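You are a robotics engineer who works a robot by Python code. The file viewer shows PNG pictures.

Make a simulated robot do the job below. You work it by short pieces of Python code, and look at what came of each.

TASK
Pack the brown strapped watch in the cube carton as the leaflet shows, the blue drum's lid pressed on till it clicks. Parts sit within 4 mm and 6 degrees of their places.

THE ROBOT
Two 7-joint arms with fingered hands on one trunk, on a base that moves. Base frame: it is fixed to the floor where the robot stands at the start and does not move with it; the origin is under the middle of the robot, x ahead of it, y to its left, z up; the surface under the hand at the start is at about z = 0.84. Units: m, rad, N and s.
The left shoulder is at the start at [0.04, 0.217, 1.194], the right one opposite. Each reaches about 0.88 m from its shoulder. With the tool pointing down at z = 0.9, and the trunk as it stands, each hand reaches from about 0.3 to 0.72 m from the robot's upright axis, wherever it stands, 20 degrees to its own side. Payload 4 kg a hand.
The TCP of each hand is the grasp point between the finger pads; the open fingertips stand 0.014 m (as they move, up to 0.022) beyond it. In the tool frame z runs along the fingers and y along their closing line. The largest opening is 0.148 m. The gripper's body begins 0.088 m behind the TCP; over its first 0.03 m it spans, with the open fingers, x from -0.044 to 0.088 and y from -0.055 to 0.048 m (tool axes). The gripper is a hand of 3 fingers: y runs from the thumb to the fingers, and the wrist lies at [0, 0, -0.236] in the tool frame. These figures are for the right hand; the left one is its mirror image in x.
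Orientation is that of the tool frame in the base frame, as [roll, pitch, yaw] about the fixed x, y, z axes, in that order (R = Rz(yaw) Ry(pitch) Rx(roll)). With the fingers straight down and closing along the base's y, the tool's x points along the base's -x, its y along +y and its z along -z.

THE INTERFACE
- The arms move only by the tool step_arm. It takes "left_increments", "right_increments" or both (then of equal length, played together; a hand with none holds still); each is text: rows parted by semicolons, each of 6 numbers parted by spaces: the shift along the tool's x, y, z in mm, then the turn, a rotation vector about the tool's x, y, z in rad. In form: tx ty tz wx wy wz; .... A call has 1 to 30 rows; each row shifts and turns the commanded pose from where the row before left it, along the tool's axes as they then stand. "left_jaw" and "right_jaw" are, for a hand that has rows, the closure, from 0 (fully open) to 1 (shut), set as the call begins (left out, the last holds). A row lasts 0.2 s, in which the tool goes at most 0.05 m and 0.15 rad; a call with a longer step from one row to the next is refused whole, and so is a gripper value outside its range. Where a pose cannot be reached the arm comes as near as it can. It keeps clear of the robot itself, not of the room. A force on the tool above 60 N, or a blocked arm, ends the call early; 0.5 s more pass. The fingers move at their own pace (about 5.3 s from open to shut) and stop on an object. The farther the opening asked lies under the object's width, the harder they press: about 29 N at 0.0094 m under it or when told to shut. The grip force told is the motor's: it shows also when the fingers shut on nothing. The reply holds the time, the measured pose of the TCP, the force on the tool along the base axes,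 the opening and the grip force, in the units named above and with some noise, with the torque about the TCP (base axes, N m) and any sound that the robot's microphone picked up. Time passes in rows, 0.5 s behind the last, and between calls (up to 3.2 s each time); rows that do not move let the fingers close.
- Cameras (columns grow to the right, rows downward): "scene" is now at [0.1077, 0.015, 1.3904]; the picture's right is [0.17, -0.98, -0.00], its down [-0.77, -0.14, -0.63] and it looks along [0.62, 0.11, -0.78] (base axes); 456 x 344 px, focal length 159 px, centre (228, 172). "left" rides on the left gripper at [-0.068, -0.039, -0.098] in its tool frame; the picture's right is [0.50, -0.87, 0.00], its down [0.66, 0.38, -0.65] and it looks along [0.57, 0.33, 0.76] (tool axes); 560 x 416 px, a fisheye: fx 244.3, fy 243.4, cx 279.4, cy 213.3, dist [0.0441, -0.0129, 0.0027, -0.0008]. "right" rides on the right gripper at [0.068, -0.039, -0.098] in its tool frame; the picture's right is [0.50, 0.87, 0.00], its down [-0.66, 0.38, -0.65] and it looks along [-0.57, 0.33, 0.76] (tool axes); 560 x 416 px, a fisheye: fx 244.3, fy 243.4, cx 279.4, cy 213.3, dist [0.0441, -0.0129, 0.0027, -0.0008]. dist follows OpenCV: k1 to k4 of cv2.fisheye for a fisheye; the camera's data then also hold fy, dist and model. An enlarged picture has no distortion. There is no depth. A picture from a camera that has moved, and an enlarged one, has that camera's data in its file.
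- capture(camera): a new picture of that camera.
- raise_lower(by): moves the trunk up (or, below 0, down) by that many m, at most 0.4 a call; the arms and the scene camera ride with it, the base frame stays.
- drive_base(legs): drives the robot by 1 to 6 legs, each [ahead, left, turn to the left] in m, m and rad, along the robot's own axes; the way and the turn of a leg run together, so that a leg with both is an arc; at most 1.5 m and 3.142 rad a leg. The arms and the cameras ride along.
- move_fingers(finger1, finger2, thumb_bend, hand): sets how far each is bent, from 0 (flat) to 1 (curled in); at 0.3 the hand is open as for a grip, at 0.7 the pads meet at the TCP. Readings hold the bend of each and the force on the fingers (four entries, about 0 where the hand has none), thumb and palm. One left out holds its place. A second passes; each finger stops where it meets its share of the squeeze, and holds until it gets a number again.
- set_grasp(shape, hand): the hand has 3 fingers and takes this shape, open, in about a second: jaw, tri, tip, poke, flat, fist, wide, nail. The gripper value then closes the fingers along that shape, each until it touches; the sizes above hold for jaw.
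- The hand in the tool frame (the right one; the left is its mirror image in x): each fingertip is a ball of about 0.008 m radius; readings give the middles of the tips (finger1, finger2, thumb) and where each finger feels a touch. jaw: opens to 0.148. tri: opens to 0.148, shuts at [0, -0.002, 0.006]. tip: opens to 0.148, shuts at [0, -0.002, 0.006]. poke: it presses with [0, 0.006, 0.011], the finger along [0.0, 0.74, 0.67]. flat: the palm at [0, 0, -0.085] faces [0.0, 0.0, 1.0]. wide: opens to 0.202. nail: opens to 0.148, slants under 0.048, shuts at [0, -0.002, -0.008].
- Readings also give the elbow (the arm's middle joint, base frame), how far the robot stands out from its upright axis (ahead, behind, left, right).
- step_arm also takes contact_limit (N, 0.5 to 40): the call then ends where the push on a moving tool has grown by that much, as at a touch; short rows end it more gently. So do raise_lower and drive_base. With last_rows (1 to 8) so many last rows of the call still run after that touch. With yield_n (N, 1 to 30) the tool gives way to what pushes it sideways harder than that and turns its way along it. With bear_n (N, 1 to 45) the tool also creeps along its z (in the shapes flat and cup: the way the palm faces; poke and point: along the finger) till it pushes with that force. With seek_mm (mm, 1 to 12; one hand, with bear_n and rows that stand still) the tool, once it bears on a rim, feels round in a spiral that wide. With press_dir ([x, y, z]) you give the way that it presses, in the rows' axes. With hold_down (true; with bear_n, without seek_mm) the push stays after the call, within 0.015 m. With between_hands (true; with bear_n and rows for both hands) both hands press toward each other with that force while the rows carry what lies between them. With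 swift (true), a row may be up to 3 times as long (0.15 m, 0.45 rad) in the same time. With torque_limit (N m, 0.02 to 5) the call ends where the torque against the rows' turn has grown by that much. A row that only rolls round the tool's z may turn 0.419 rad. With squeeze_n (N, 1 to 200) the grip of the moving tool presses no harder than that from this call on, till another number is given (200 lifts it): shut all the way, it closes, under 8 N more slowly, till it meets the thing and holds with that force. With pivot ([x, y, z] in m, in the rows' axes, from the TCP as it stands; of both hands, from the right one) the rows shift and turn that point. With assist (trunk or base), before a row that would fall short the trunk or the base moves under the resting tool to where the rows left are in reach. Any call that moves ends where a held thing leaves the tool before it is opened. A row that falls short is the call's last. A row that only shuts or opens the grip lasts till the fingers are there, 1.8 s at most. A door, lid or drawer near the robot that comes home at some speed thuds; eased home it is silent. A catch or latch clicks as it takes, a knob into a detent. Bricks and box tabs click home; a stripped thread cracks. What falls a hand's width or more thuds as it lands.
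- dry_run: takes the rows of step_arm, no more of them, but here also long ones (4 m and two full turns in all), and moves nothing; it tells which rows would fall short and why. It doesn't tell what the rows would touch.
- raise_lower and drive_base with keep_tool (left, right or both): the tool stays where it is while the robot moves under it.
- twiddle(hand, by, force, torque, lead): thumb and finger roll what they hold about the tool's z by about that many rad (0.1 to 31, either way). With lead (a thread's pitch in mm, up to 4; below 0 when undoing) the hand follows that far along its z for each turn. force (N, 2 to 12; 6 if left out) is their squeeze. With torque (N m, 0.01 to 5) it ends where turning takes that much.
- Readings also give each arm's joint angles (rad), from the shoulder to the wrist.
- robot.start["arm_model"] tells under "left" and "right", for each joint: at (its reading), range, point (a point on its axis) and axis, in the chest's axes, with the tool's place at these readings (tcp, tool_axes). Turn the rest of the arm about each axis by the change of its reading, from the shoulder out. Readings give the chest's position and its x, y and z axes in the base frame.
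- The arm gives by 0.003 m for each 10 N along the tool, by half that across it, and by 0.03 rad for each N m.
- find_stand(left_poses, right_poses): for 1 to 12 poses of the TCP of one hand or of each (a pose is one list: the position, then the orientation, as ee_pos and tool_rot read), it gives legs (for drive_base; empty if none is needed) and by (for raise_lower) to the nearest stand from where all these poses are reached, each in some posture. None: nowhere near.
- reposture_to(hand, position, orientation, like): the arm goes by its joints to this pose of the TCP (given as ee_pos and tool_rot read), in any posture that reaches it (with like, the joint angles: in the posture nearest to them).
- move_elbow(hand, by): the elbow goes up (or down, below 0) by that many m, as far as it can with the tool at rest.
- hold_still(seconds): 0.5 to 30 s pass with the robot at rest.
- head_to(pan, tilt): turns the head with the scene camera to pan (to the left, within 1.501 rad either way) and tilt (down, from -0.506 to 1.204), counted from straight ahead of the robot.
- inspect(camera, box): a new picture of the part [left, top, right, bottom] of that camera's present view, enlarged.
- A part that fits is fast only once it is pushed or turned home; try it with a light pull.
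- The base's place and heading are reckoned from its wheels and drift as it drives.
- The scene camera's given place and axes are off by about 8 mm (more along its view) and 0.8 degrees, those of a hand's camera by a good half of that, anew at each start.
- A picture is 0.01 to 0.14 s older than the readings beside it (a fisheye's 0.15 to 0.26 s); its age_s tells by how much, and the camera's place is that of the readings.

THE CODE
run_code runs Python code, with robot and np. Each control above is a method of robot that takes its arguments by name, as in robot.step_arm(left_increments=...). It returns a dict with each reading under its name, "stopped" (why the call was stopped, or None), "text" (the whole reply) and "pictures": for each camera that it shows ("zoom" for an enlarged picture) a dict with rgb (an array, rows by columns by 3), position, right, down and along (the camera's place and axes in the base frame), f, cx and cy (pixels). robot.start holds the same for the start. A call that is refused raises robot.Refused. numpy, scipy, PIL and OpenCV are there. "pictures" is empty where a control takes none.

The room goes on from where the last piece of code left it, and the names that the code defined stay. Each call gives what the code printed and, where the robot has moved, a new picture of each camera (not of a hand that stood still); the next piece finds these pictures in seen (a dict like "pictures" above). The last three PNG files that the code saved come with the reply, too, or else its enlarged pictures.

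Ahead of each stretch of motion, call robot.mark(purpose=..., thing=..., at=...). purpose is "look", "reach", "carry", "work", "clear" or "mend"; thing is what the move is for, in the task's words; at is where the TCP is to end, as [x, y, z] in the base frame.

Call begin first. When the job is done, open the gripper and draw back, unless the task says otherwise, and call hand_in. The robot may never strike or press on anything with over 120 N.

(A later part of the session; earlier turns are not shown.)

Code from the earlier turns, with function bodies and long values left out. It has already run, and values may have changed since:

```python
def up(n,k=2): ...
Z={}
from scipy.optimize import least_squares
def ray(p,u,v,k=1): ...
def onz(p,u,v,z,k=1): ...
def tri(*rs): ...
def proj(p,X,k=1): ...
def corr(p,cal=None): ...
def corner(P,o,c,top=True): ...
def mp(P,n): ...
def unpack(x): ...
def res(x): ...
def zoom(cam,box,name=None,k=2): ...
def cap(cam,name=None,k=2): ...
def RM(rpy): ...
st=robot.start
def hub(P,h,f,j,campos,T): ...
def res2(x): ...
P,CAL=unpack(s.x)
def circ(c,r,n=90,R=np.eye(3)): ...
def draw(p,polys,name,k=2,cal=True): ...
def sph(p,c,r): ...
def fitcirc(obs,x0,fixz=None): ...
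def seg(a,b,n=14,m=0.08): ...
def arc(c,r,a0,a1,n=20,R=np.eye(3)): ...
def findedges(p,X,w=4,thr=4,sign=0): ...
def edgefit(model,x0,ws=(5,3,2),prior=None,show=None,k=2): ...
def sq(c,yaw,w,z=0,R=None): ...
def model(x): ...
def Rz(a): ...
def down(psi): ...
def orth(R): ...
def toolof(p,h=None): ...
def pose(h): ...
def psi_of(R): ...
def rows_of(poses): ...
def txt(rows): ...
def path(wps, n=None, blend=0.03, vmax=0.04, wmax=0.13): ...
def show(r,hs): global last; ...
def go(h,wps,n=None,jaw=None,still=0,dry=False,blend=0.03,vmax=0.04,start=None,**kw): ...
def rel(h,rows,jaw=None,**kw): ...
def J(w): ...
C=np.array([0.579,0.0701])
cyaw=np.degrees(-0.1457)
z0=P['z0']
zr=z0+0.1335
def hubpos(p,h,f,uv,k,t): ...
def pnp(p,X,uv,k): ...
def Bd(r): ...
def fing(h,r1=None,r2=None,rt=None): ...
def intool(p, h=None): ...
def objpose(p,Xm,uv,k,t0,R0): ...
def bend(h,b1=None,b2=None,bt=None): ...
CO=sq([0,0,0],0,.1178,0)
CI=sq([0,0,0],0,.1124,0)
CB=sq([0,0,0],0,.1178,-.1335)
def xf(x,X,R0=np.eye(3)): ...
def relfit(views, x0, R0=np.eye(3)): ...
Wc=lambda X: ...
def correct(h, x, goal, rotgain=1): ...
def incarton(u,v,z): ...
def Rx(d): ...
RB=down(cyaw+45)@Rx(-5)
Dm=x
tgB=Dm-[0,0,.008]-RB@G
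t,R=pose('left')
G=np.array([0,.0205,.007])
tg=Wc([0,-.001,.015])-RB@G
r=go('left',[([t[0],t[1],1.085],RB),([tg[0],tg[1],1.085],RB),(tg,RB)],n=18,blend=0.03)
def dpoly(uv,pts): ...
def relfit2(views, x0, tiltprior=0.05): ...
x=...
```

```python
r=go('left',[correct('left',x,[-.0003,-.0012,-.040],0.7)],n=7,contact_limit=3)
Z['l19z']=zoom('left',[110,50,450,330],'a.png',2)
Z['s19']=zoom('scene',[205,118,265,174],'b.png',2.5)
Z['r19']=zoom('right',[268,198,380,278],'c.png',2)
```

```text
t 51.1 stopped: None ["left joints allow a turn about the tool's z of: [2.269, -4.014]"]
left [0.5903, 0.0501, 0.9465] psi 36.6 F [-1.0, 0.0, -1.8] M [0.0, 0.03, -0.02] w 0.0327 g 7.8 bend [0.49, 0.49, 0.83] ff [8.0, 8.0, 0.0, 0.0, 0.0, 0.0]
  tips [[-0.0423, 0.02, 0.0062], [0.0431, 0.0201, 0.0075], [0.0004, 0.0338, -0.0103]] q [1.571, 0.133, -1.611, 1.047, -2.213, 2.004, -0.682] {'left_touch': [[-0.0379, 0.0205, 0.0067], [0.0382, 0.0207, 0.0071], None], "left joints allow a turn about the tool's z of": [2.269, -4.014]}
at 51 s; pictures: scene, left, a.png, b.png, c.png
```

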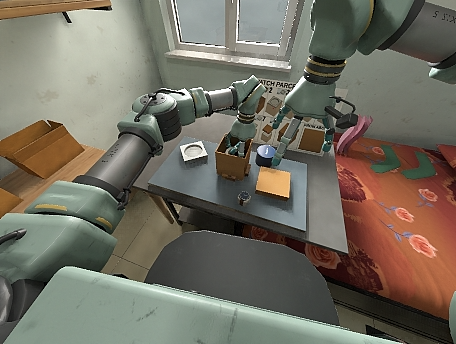

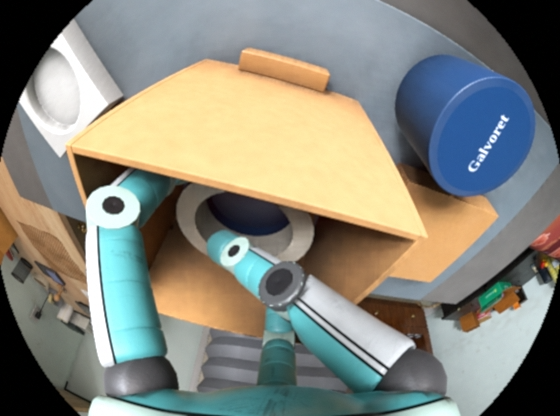

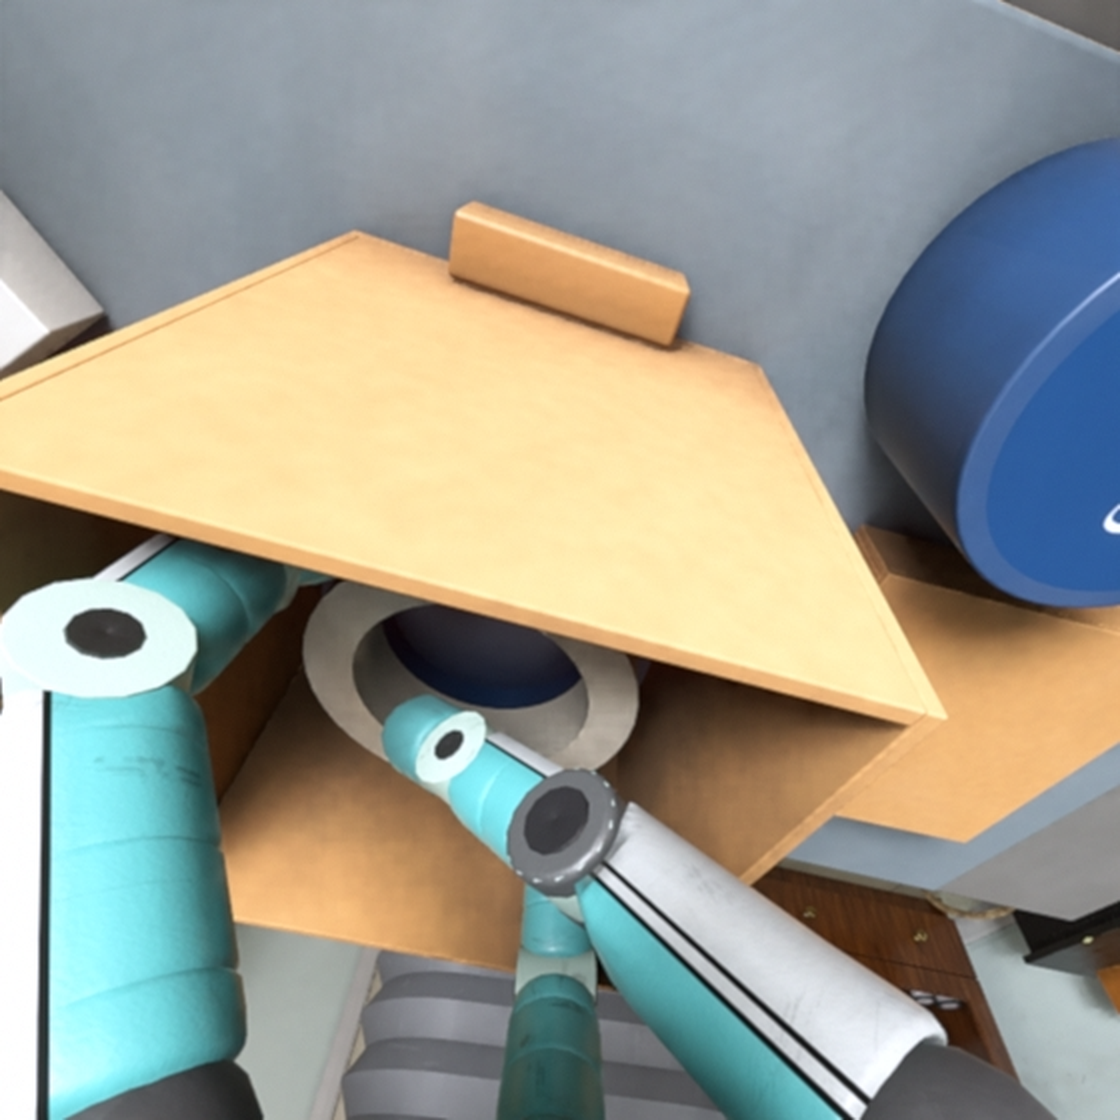

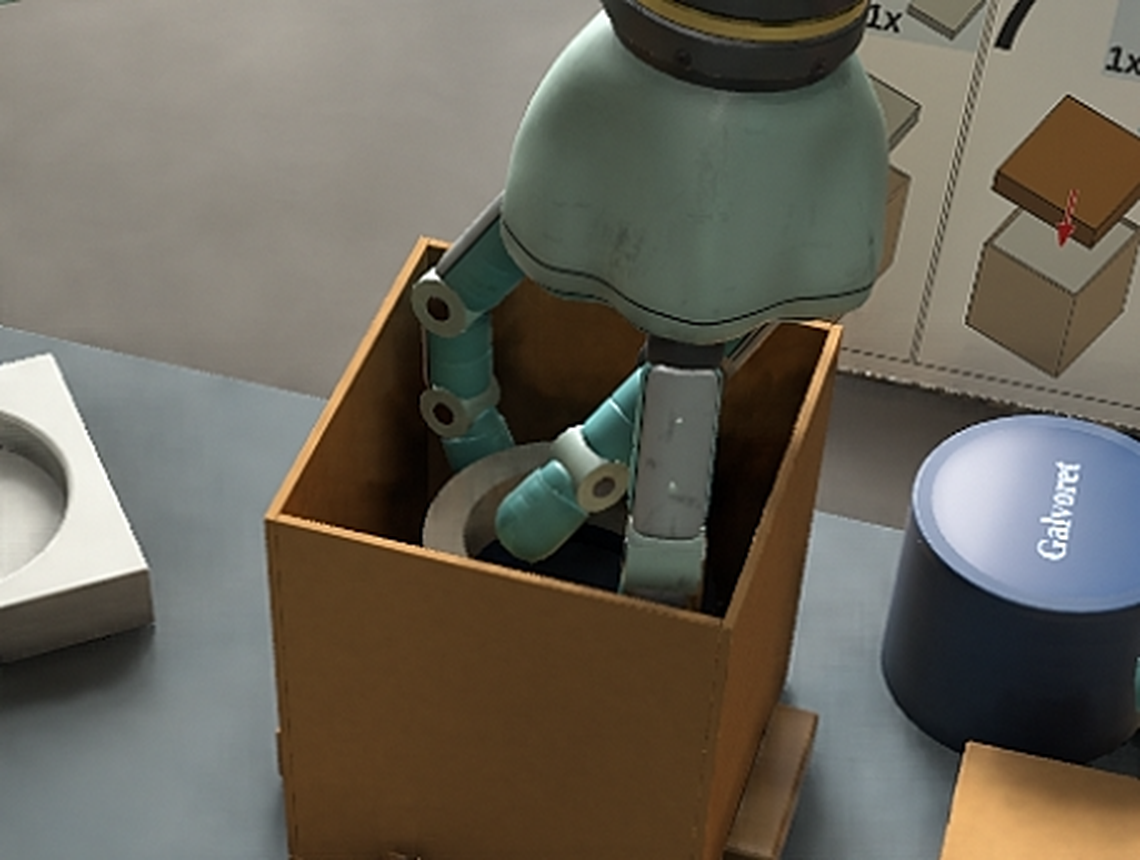

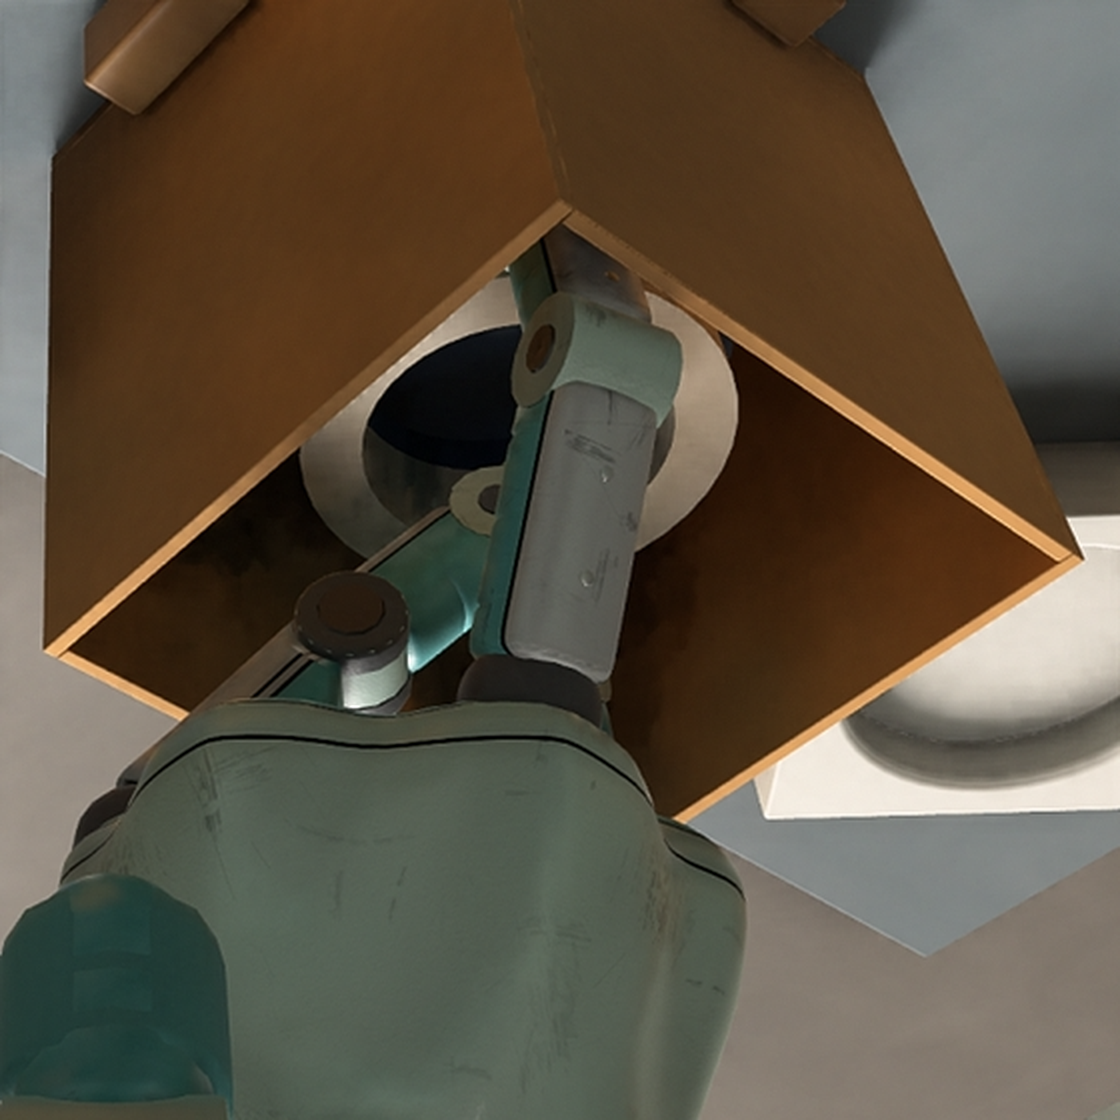

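```python
x=relfit2([(Z['l19z'],2,[CO[1],CI[1],CB[0],CB[1]],[(948,718),(906,727),(357,230),(761,365)],
 [(.0376,0,[(303,655),(320,707),(360,744),(638,705),(615,755)]),(.0268,0,[(352,665),(385,620),(588,700)])]),
(Z['s19'],2.5,[CO[3],CO[2],CO[0],CO[1]],[(264,518),(732,629),(420,236),(843,325)],
 [(.0376,0,[(422,535),(460,472),(540,442)]),(.0268,0,[(464,535)])]),
(Z['r19'],2,[CO[1],CO[2],CO[3],CB[1],CB[3]],[(42,651),(559,199),(1084,558),(52,157),(865,73)],
 [(.0376,0,[(300,470),(325,527),(738,405),(715,488),(660,537),(715,330)]),(.0268,0,[(362,445),(400,372),(490,330),(385,505)])])],[0,0,-.04],0.015)
b=xf(x,[0,0,-.0605]);print('bottom',b)
```

```text
obj in carton [-0.0012 -0.0022 -0.0359 -0.0076  0.0006  0.    ] sd [0.0003 0.0002 0.0003 0.007  0.0108 0.001 ]
 cams [[-0.001   0.0029 -0.0044 -0.0036 -0.0025  0.0007]
 [-0.      0.0001 -0.0001 -0.0008  0.0023  0.0002]
 [-0.0008  0.0003 -0.0002 -0.0011  0.0029  0.0014]]
 res [ 0.  -0.5  0.  -1.5  0.2  3.1 -0.4 -1.1 -0.1  0.9  0.6  0.  -1.   1.  -0.4 -0.1 -0.3  0.1  0.  -0.3  0.7 -1.1 -0.5 -0.3  0.1 -0.9  0.3  0.3  0.4 -0.   0.8
 -0.   0.6 -1.1  4.5  5.2 -0.5 -0.   0.1 -0.1 -0.2  0.6  0.1 -0.3 -0.5 -0.3  0.3  0.9  0.3 -1.5  0.6  0.1  0.3 -0.7 -2.4  0.9 -2.  -0.3 -4.2 -0.  -0.7  1.1
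  0.1 -0.2  0.1 -0.1 -0.1  0.4  0.2]
bottom [-0.0012 -0.0026 -0.0964]
at 51 s; pictures: none, as the robot has not moved
```

```python
t,R=pose('left');d=Rz(np.radians(cyaw))@np.array([.0008,.0016,0])
r=go('left',[(t+d+[0,0,-.009],R),(t+d+[0,0,-.028],R)],n=10,blend=.003,contact_limit=3)
t2,_=pose('left');print(t2-t)
Z['r20']=zoom('right',[268,198,380,278],'c.png',2)
```

```text
t 53.3 stopped: stopped in row 9 (left hand): the force on the tool changed by as much as was asked; the commanded pose now lies on the row's line, as far along as the tool got ["left joints allow a turn about the tool's z of: [2.269, -3.84]", "stopped in row 9 (left hand): the force on the tool changed by as much as was asked; the commanded pose now lies on the row's line, as far along as the tool got"]
left [0.5906, 0.0533, 0.9264] psi 36.6 F [-0.8, -1.0, 0.9] M [0.01, 0.0, 0.01] w 0.0325 g 8.5 bend [0.49, 0.49, 0.83] ff [8.5, 8.9, 0.0, 0.1, 0.0, 0.1]
  tips [[-0.0423, 0.02, 0.0062], [0.0421, 0.0201, 0.0067], [0.0004, 0.0338, -0.0103]] q [1.539, 0.133, -1.616, 1.037, -2.218, 1.97, -0.672] {'left_touch': [[-0.0368, 0.02, 0.0063], [0.0372, 0.0199, 0.0062], None], "left joints allow a turn about the tool's z of": [2.269, -3.84]}
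[ 0.0015  0.0012 -0.0194]
at 53 s; pictures: scene, left, c.png
```

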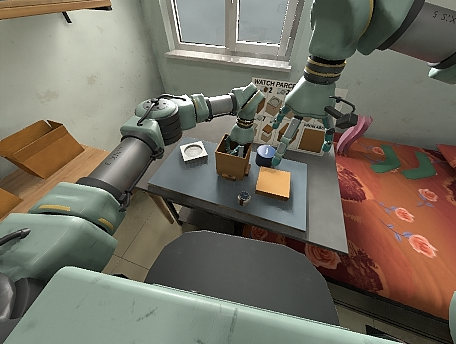

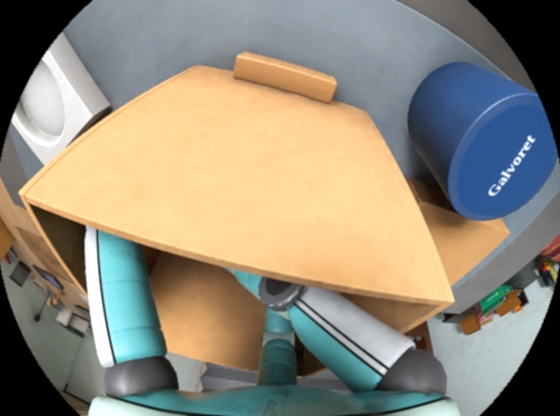

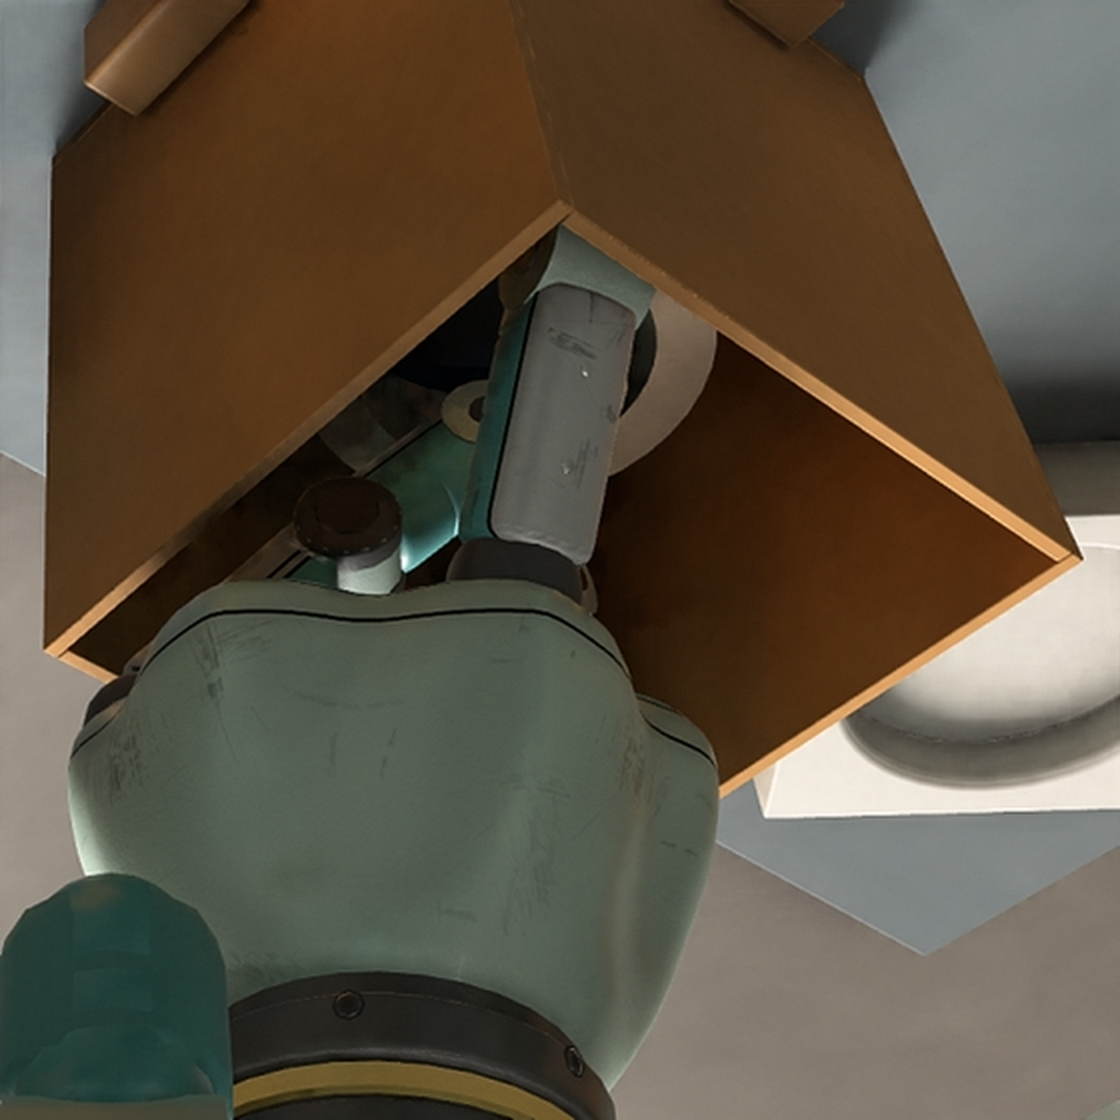

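```python
t,R=pose('left')
robot.mark(purpose='clear',thing="blue drum's base",at=[t[0],t[1],1.04])
r=fing('left',.055,.055)
zw=z0+.0482
for n,k,c,a,b in(('ldrum',2,(889,296),(903,168),(875,413)),('drum',2.5,(796,544),(831,494),(758,598)),('rparts',2,(581,258),(538,287),(624,226))):
    q=corr(Z[n]);d=onz(q,*a,zw,k)-onz(q,*b,zw,k);print(onz(q,*c,zw,k),np.degrees(np.arctan2(d[1],d[0])))
Z['sw']=zoom('scene',[232,188,256,210]);Z['rw']=zoom('right',[320,85,368,133])
Wt=np.array([P['Wx'],P['Wy'],zw])
for n,f in(('sw','a.png'),('rw','b.png')):
    draw(Z[n],[circ(Wt,.019),circ(Wt-[0,0,.01],.019),sq([*Wt[:2],z0],np.radians(-12),.04,0)],f,2)
```

```text
t 54.7 stopped: None []
left [0.5905, 0.0537, 0.9266] psi 36.6 F [-0.4, 0.0, -0.1] M [-0.01, -0.01, 0.06] w 0.0361 g 0.2 bend [0.45, 0.45, 0.83] ff [0.1, 0.1, 0.0, 0.1, 0.0, 0.0]
  tips [[-0.0472, 0.0253, 0.006], [0.0471, 0.0261, 0.0063], [0.0004, 0.0338, -0.0103]] q [1.538, 0.133, -1.616, 1.038, -2.218, 1.969, -0.672] {'left_mean force': [0.15, -0.83, 0.09]}
  radii [0.0536 0.0538 0.0338]
[0.4137 0.0059 0.9065] -23.655060862779468
[0.4136 0.0058 0.9065] -23.89695369740271
[0.4141 0.006  0.9065] -22.465729224001183
at 55 s; pictures: scene, left, a.png, b.png
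```

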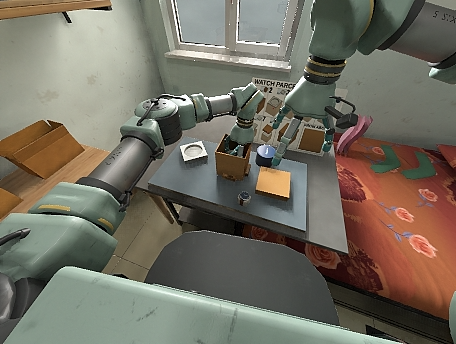

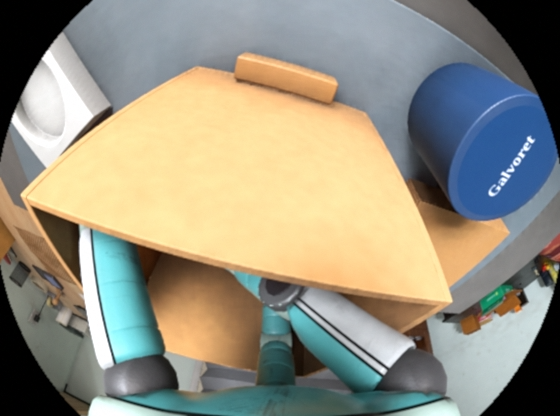

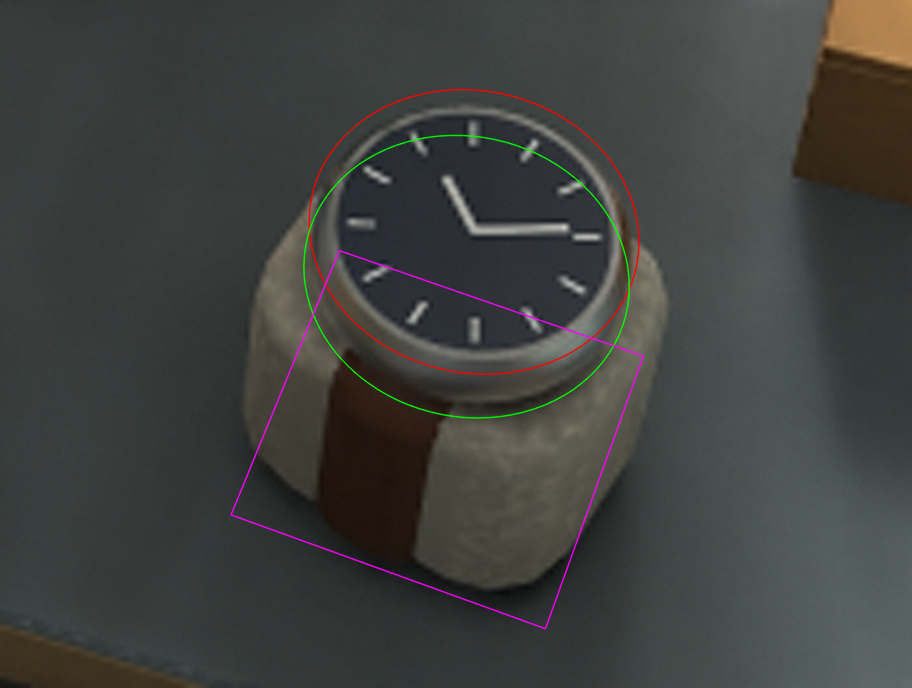

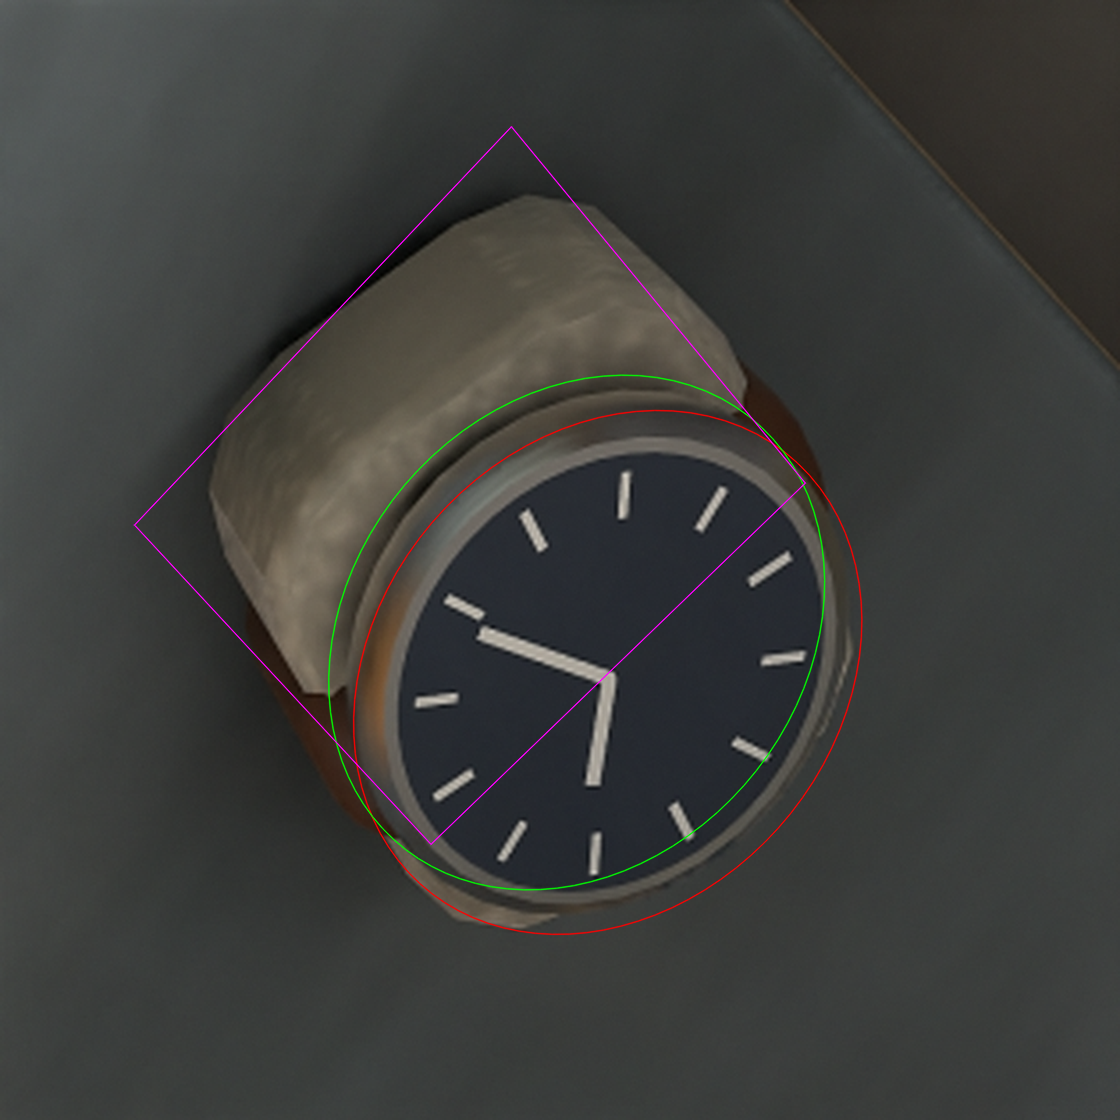

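```python
t,R=pose('left')
Bc=np.array([.6327,.2731,.881]);Byaw=np.degrees(.5531);RF=down(Byaw)
hovB=Bc-RF@np.array([0,-.006,0])+[0,0,.05]
robot.mark(purpose='clear',thing="blue drum's base",at=list(hovB))
sh=R@np.array([0,-.002,0])
r=go('left',[(t+sh+[0,0,.03],R),([t[0]+sh[0],t[1]+sh[1],1.05],R),([hovB[0],hovB[1]-.02,1.04],RF),(hovB,RF)],n=19,blend=0.03)
Z['s21']=zoom('scene',[205,118,265,174],'b.png',2.5)
Z['r21']=zoom('right',[268,198,380,278],'c.png',2)
```

```text
t 59.4 stopped: None ["left joints allow a turn about the tool's z of: [1.92, -4.363]"]
left [0.6302, 0.2764, 0.9309] psi 31.7 F [-0.3, 0.1, -0.5] M [0.0, 0.01, 0.05] w 0.036 g 0.1 bend [0.44, 0.44, 0.83] ff [0.1, 0.0, 0.0, 0.0, 0.0, 0.0]
  tips [[-0.0481, 0.0278, 0.0055], [0.0482, 0.0277, 0.0057], [0.0004, 0.0338, -0.0103]] q [1.555, 0.55, -1.632, 1.051, -2.124, 1.819, -1.089] {"left joints allow a turn about the tool's z of": [1.92, -4.363]}
at 59 s; pictures: scene, left, b.png, c.png
```

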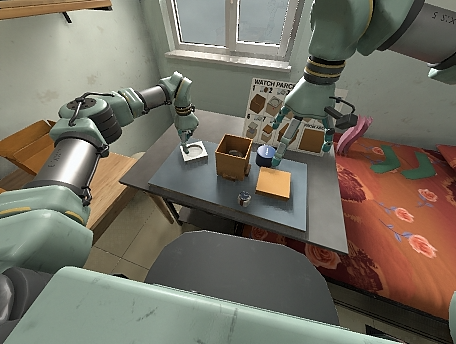

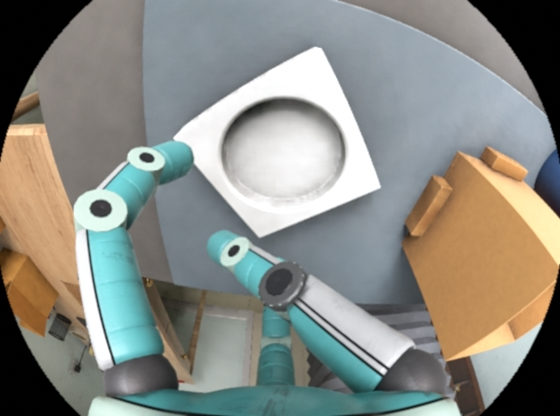

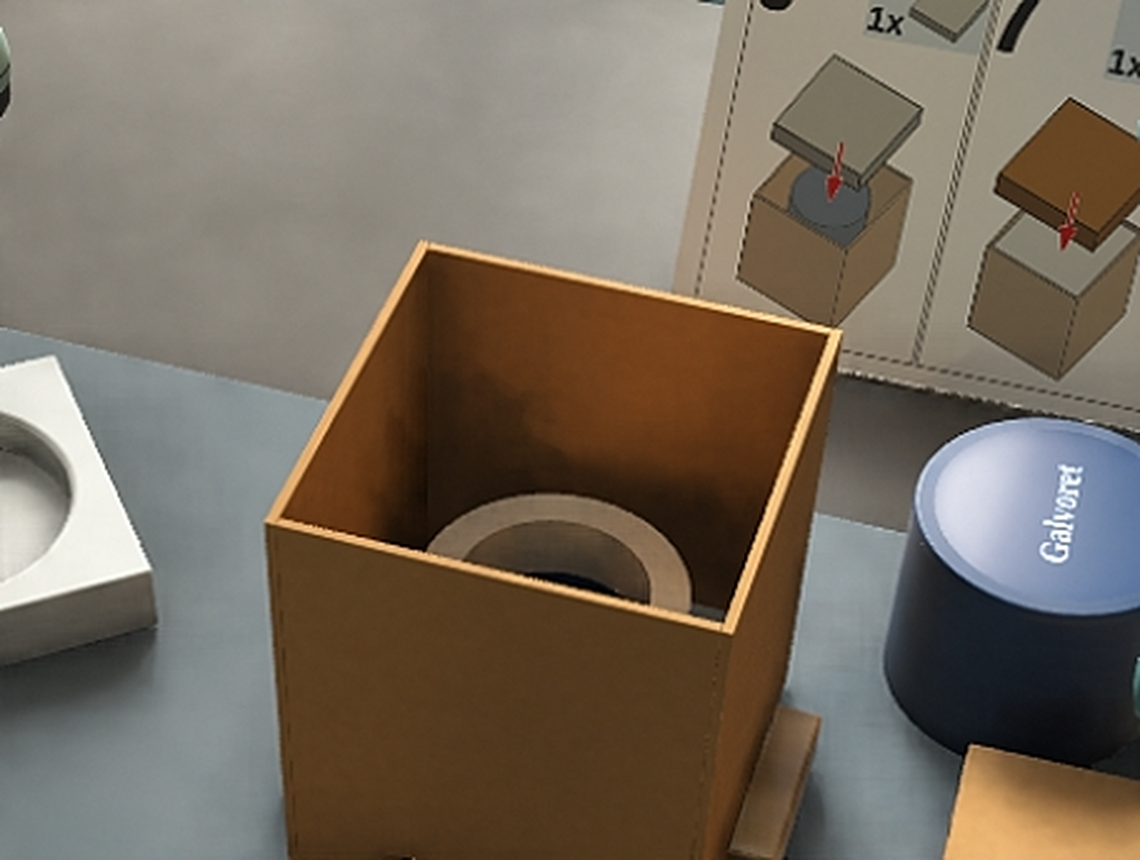

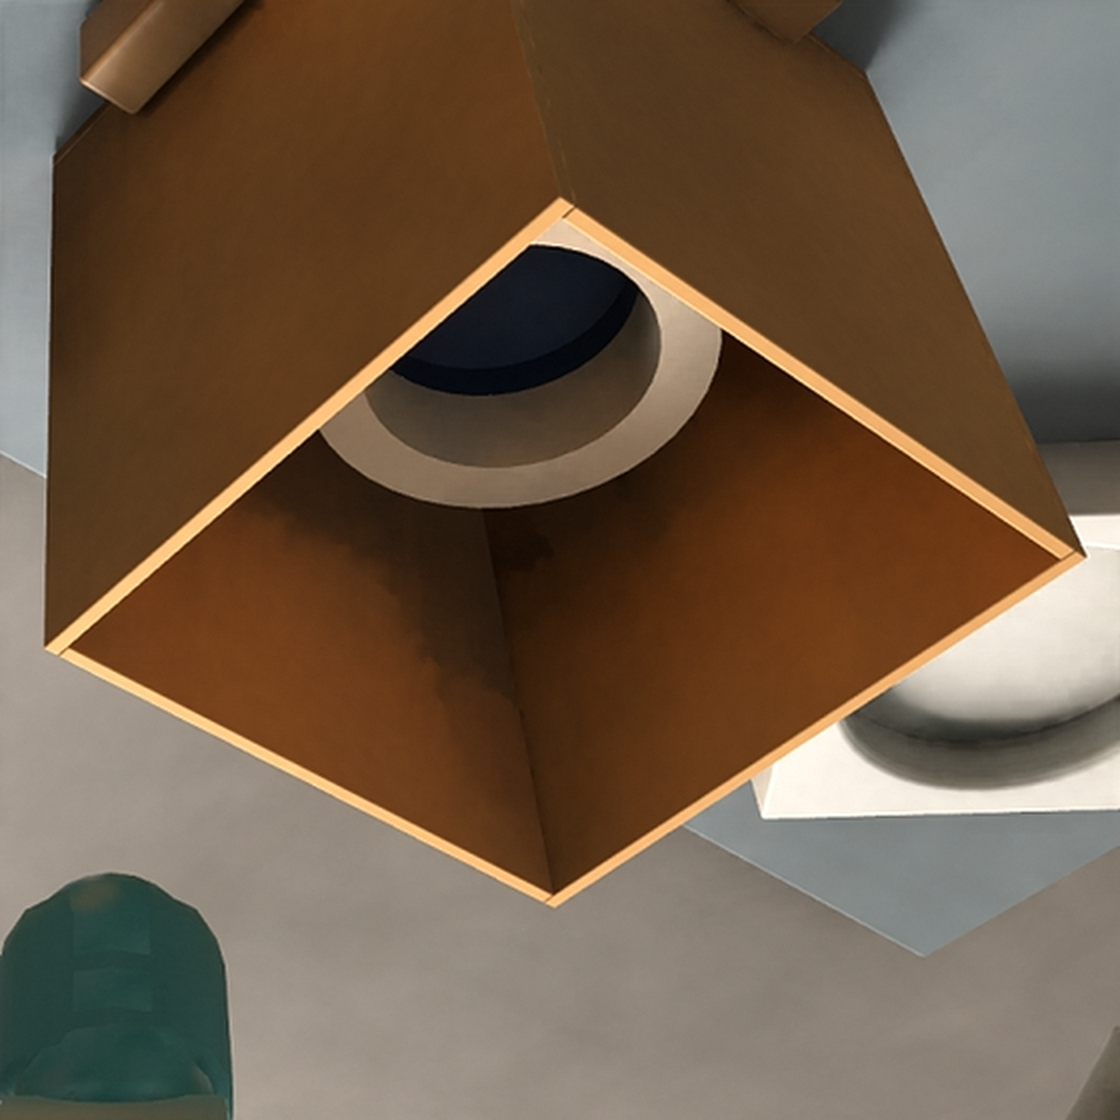

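```python
xb=relfit2([(Z['s21'],2.5,[CO[3],CO[2],CO[0],CO[1]],[(264,523),(733,634),(420,239),(844,329)],
 [(.0376,0,[(440,532),(480,506),(553,492),(630,511),(680,555),(693,595)]),(.0268,0,[(480,543),(553,520),(620,541),(651,588)])]),
(Z['r21'],2,[CO[0],CO[1],CO[2],CO[3],CB[1],CB[3]],[(554,908),(44,648),(561,196),(1087,555),(54,155),(866,70)],
 [(.0376,0,[(321,432),(380,485),(485,508),(600,482),(690,409),(721,340)]),(.0268,0,[(364,395),(410,446),(496,467),(600,436),(661,343),(620,275),(540,244)])])],[0,0,-.06],0.03)
GW=np.array([0,.0145,.006]);RW=down(66.5)@Rx(-12)
tgW=Wt-[0,0,.0045]-RW@GW
wp=[(tgW+[0,-.01,.14],RW),(tgW+[0,0,.04],RW)]
go('right',wp+[(tgW,RW)],dry=True)
RWp=down(cyaw+90)@Rx(-12)
go('right',[(Wc([0,0,.07])-RWp@GW,RWp),(Wc([0,0,-.045])-RWp@GW,RWp)],dry=True)
for t,R in path([pose('right')]+wp,13): print([np.round(t+R@np.array(x),3) for x in st['right_fingertips']])
```

```text
obj in carton [-0.      0.001  -0.0589  0.0032 -0.004   0.    ] sd [0.0004 0.0005 0.0006 0.0117 0.0104 0.001 ]
 cams [[-0.0006  0.0006 -0.     -0.0011  0.0001  0.0007]
 [-0.0014  0.0026 -0.0006 -0.0009  0.0033  0.0022]]
 res [ 0.   0.1 -0.1 -0.1 -0.1  0.3  0.1  0.5  1.  -0.2  0.3 -0.1 -0.  -0.5 -0.   0.1 -1.   1.2  0.5  0.9  0.4 -0.6  0.6 -0.  -0.3  0.   0.2  0.2 -2.2 -0.2 -0.1
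 -0.   0.1  0.4  0.4 -1.8  1.   0.5  1.1  0.9 -0.6 -0.7  0.6  2.3 -0.6 -0.6  0.2 -0.4 -0.5 -1.1  2.3 -0.3 -0.4  0.7 -0.1 -0.1  0.4  0.3]
17 every row is in reach
right fingertips at the last pose, as now bent (base frame): [[0.362, -0.052, 0.908], [0.419, 0.078, 0.908], [0.501, -0.035, 0.883]]
19 right hand would fall short: row 13, 14 (row 13: the arm is stretched; short by 0.005 m and 0.035 rad; no clear posture reaches the last pose from here; it does with the base 0.1 m ahead and 0.0 to the left; it does with the tool turned by [-0.07, -0.524, 0.0] rad about the base axes; with assist the robot looks for a place from which the rows are in reach)
right fingertips at the last pose, as now bent (base frame): [[0.543, 0.001, 0.953], [0.564, 0.141, 0.953], [0.673, 0.053, 0.928]]
[array([ 0.371, -0.049,  1.137]), array([ 0.512, -0.048,  1.135]), array([ 0.441, -0.17 ,  1.136])]
[array([ 0.369, -0.049,  1.135]), array([ 0.511, -0.045,  1.133]), array([ 0.443, -0.169,  1.133])]
[array([ 0.365, -0.049,  1.129]), array([ 0.506, -0.033,  1.126]), array([ 0.448, -0.162,  1.125])]
[array([ 0.36 , -0.05 ,  1.119]), array([ 0.497, -0.015,  1.115]), array([ 0.457, -0.151,  1.112])]
[array([ 0.356, -0.052,  1.109]), array([0.487, 0.002, 1.104]), array([ 0.466, -0.138,  1.098])]
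[array([ 0.353, -0.053,  1.098]), array([0.475, 0.018, 1.093]), array([ 0.475, -0.123,  1.084])]
[array([ 0.353, -0.055,  1.087]), array([0.463, 0.033, 1.082]), array([ 0.482, -0.107,  1.07 ])]
[array([ 0.353, -0.057,  1.076]), array([0.45 , 0.046, 1.072]), array([ 0.489, -0.089,  1.056])]
[array([ 0.356, -0.058,  1.065]), array([0.437, 0.057, 1.062]), array([ 0.494, -0.071,  1.042])]
[array([ 0.359, -0.059,  1.052]), array([0.424, 0.067, 1.051]), array([ 0.498, -0.052,  1.028])]
[array([ 0.362, -0.056,  1.024]), array([0.418, 0.074, 1.023]), array([ 0.499, -0.04 ,  0.998])]
[array([ 0.362, -0.052,  0.982]), array([0.418, 0.078, 0.981]), array([ 0.499, -0.035,  0.956])]
[array([ 0.362, -0.049,  0.956]), array([0.418, 0.08 , 0.955]), array([ 0.499, -0.033,  0.931])]
[array([ 0.362, -0.049,  0.948]), array([0.418, 0.081, 0.947]), array([ 0.499, -0.032,  0.922])]
at 59 s; pictures: scene
```

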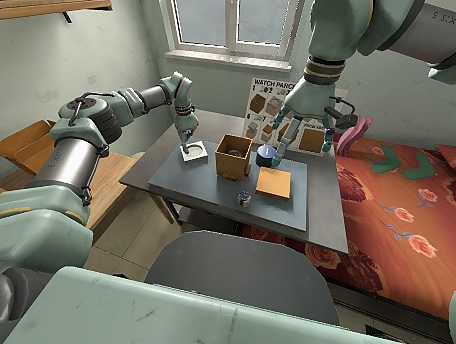

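```python
for ps,ti in((0,12),(90,5),(90,0),(180,12)):
    Ra=down(-23.5+ps)@Rx(-ti);Rb=down(cyaw+ps)@Rx(-ti);a=Wt-[0,0,.0045]-Ra@GW
    t,R=pose('right')
    rows=rows_of([(t,R),(a+[0,0,.2],down((ps-23.5)/2)),(a+[0,0,.14],Ra),(a,Ra),(a+[0,0,.15],Ra),(Wc([0,0,.06])-Rb@GW,Rb),(Wc([0,0,-.045])-Rb@GW,Rb)])
    print(ps,ti,robot.dry_run(right_increments=txt(rows))['text'])
```

```text
0 12 every row is in reach
right fingertips at the last pose, as now bent (base frame): [[0.513, 0.103, 0.953], [0.653, 0.082, 0.953], [0.566, -0.027, 0.928]]
90 5 every row is in reach
right fingertips at the last pose, as now bent (base frame): [[0.543, 0.001, 0.95], [0.564, 0.141, 0.95], [0.675, 0.053, 0.939]]
90 0 every row is in reach
right fingertips at the last pose, as now bent (base frame): [[0.543, 0.0, 0.948], [0.564, 0.141, 0.948], [0.675, 0.053, 0.948]]
180 12 right hand would fall short: row 5, 6 (row 5: joint 2 at its end (1 is at the shoulder); short by 0.014 m and 0.017 rad; no clear posture reaches the last pose from here; it does with the base 0.1 m ahead and 0.0 to the left; it does with the tool turned by [0.157, -0.209, 0.035] rad about the base axes; with assist the robot looks for a place from which the rows are in reach)
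right fingertips at the last pose, as now bent (base frame): [[0.646, 0.031, 0.953], [0.505, 0.052, 0.953], [0.593, 0.16, 0.927]]
at 59 s; pictures: scene
```

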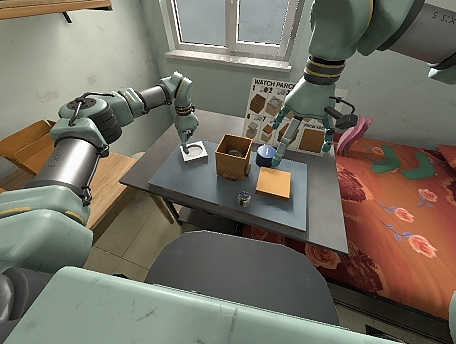

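```python
RW=down(-23.5)@Rx(-12);RWp=down(cyaw)@Rx(-12)
tgW=Wt-[0,0,.0045]-RW@GW
robot.mark(purpose='reach',thing='brown strapped watch',at=list(tgW))
r=go('right',[(tgW+[0,0,.11],RW),(tgW+[0,0,.04],RW)],n=10,blend=0.04,squeeze_n=15)
r=show(robot.set_grasp(shape='flat',hand='right'),['right'])
Z['leafS']=zoom('scene',[270,80,330,125],'a.png',2.5)
r=fing('right',.038,.038)
Z['r22']=zoom('right',[200,110,400,260],'c.png',2)
```

```text
t 62.7 stopped: None ["right joints allow a turn about the tool's z of: [0.349, -6.283]"]
right [0.408, -0.0123, 0.9462] psi -23.5 F [0.3, -0.1, 1.3] M [0.03, -0.02, -0.01] w 0.1476 g 0.1 bend [0.3, 0.3, 0.3] ff [0.0, 0.1, 0.0, 0.1, 0.0, 0.0]
  tips [[0.0707, 0.041, 0.0058], [-0.0706, 0.0414, 0.0066], [0.0006, -0.0808, 0.006]] q [1.367, 0.401, -1.382, 2.11, -2.414, 1.923, 3.03] {"right joints allow a turn about the tool's z of": [0.349, -6.283]}
t 63.6 stopped: None []
right [0.408, -0.0128, 0.9465] psi -23.7 F [-0.2, 1.1, -0.2] M [-0.01, 0.0, 0.0] w 0.0001 g 0.1 bend [0.59, 0.59, 0.75] ff [0.0, 0.0, 0.0, 0.1, 0.0, 0.0]
  tips [[0.0152, 0.0137, 0.0145], [-0.0177, 0.0096, 0.0149], [-0.0003, 0.0296, -0.0066]] q [1.367, 0.401, -1.382, 2.11, -2.412, 1.923, 3.03] {}
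t 65.0 stopped: None []
right [0.4079, -0.0127, 0.9464] psi -23.7 F [-0.4, -0.1, 0.2] M [0.0, 0.02, 0.02] w 0.0283 g 0.1 bend [0.53, 0.53, 0.77] ff [0.0, 0.0, 0.0, 0.0, 0.0, 0.0]
  tips [[0.0302, 0.0172, 0.015], [-0.0305, 0.0171, 0.0143], [-0.0004, 0.0337, -0.0115]] q [1.367, 0.401, -1.382, 2.11, -2.412, 1.923, 3.03] {'right_mean force': [0.14, 0.13, 0.06]}
  radii [0.0348 0.035  0.0337]
at 65 s; pictures: scene, right, a.png, c.png
```

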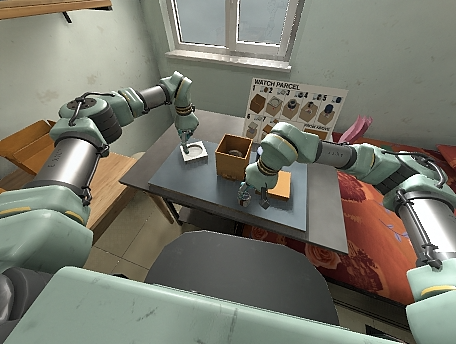

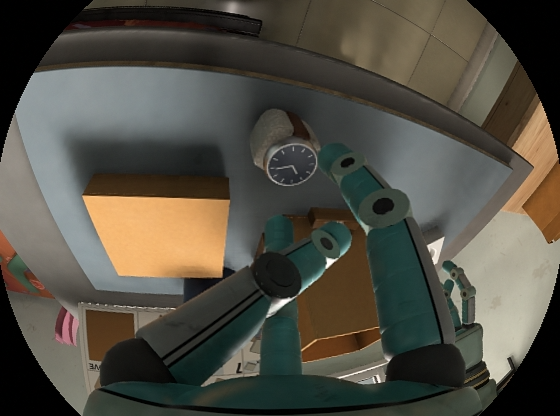

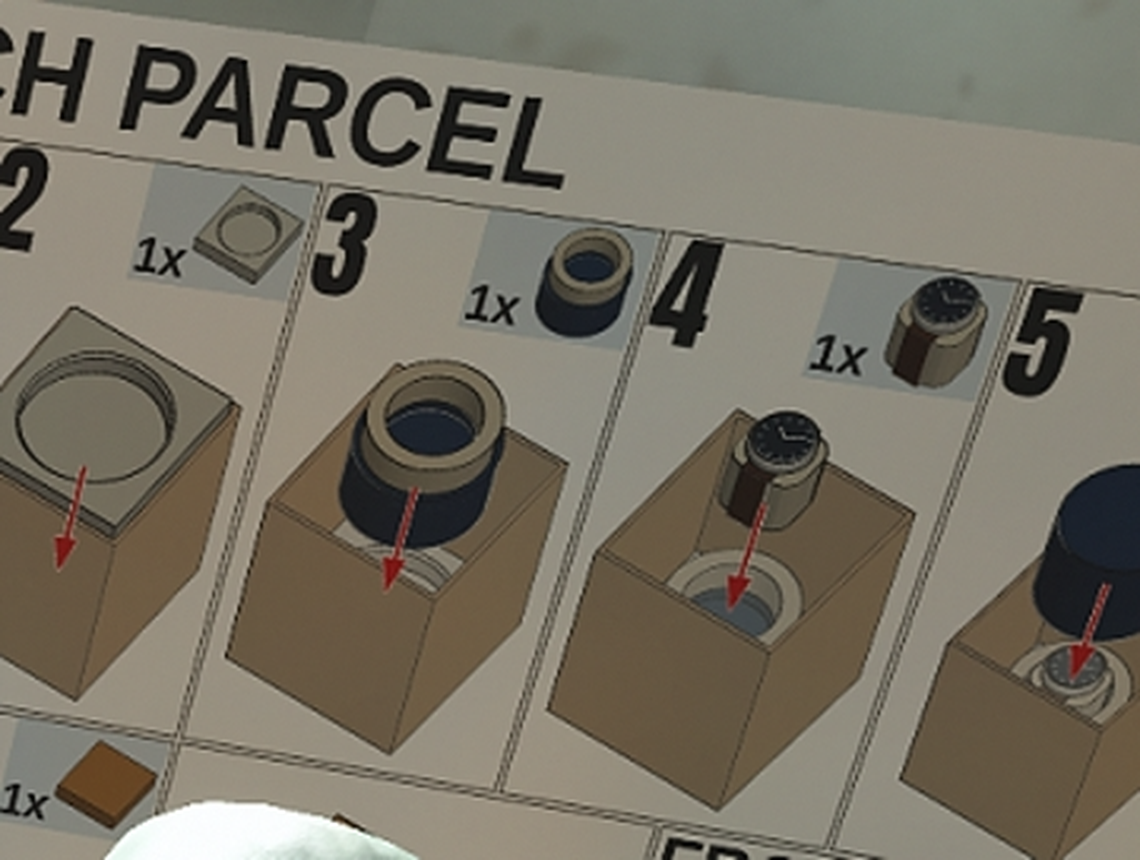

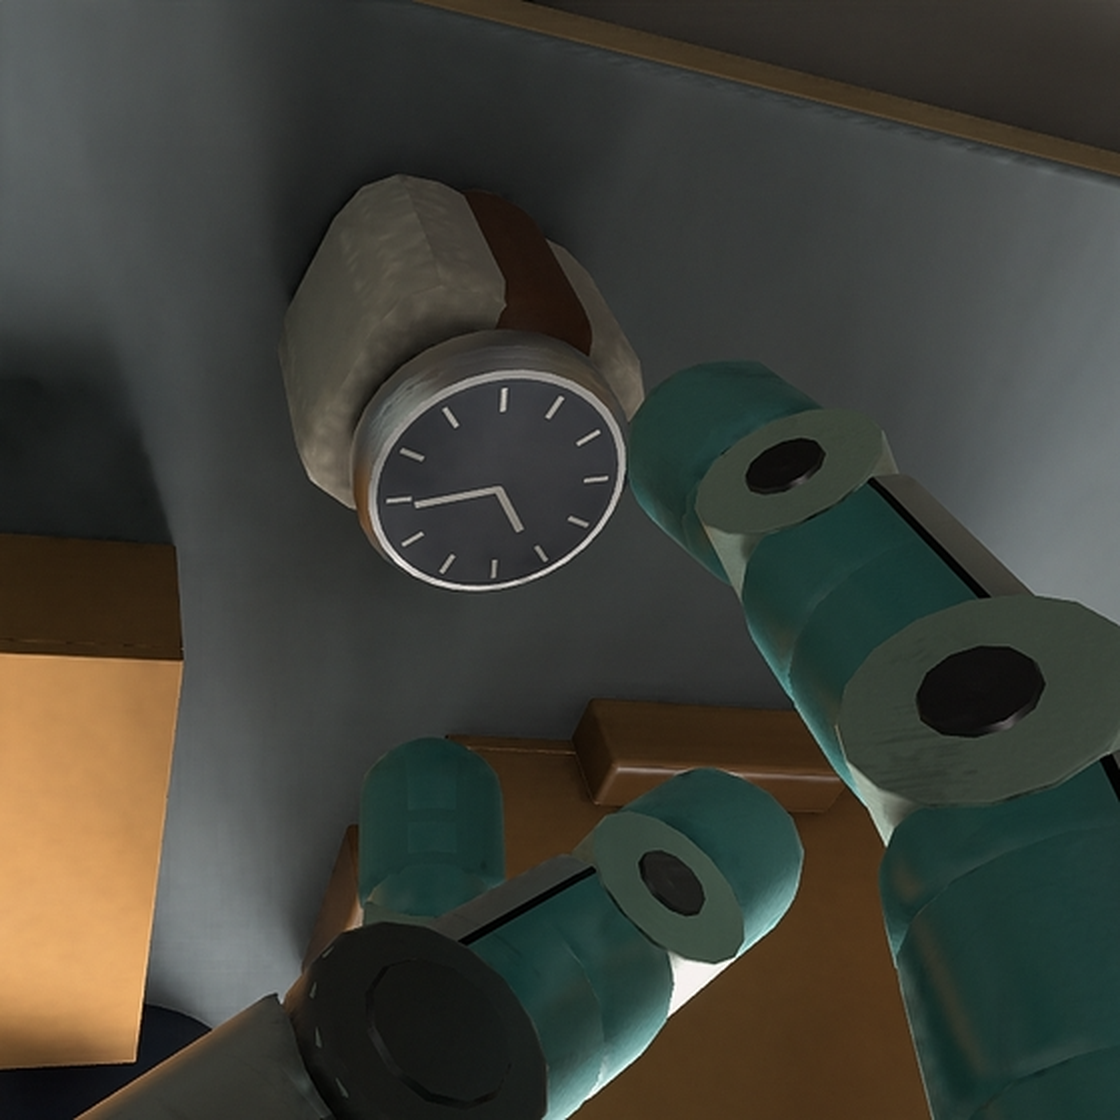

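```python
Z['leaf4']=zoom('scene',[296,90,330,124],'b.png',2.5)
for n in('rw','ldrum','sw'):
    p=Z[n];edgefit(lambda x:[(p,arc([x[0],x[1],zw],x[2],0,355,60),1)],[*Wt[:2],.0158],ws=(6,3,2))
p=Z['r22']
xw=edgefit(lambda x:[(p,arc(x,.0158,0,355,60),1)],onz(corr(p),498,488,zw,2),ws=(6,3,2),show=[(p,'a.png')])
q=corr(p);d=onz(q,447,566,xw[2],2)-onz(q,555,407,xw[2],2);print(np.degrees(np.arctan2(d[1],d[0])),pose('right'))
```

```text
fit [0.4134 0.006  0.0159] sd [0. 0. 0.] n 60 med 0.2
fit [0.4138 0.006  0.0159] sd [0. 0. 0.] n 60 med 0.0
fit [0.4135 0.0058 0.0159] sd [0. 0. 0.] n 60 med 0.06
fit [0.4141 0.0059 0.9069] sd [0.0001 0.0001 0.0002] n 60 med 0.01
-23.135035783706705 (array([ 0.4088, -0.0103,  0.9458]), array([[-0.9166,  0.3905,  0.0859],
       [ 0.3998,  0.8967,  0.1898],
       [-0.0029,  0.2083, -0.9781]]))
at 65 s; pictures: b.png, a.png
```

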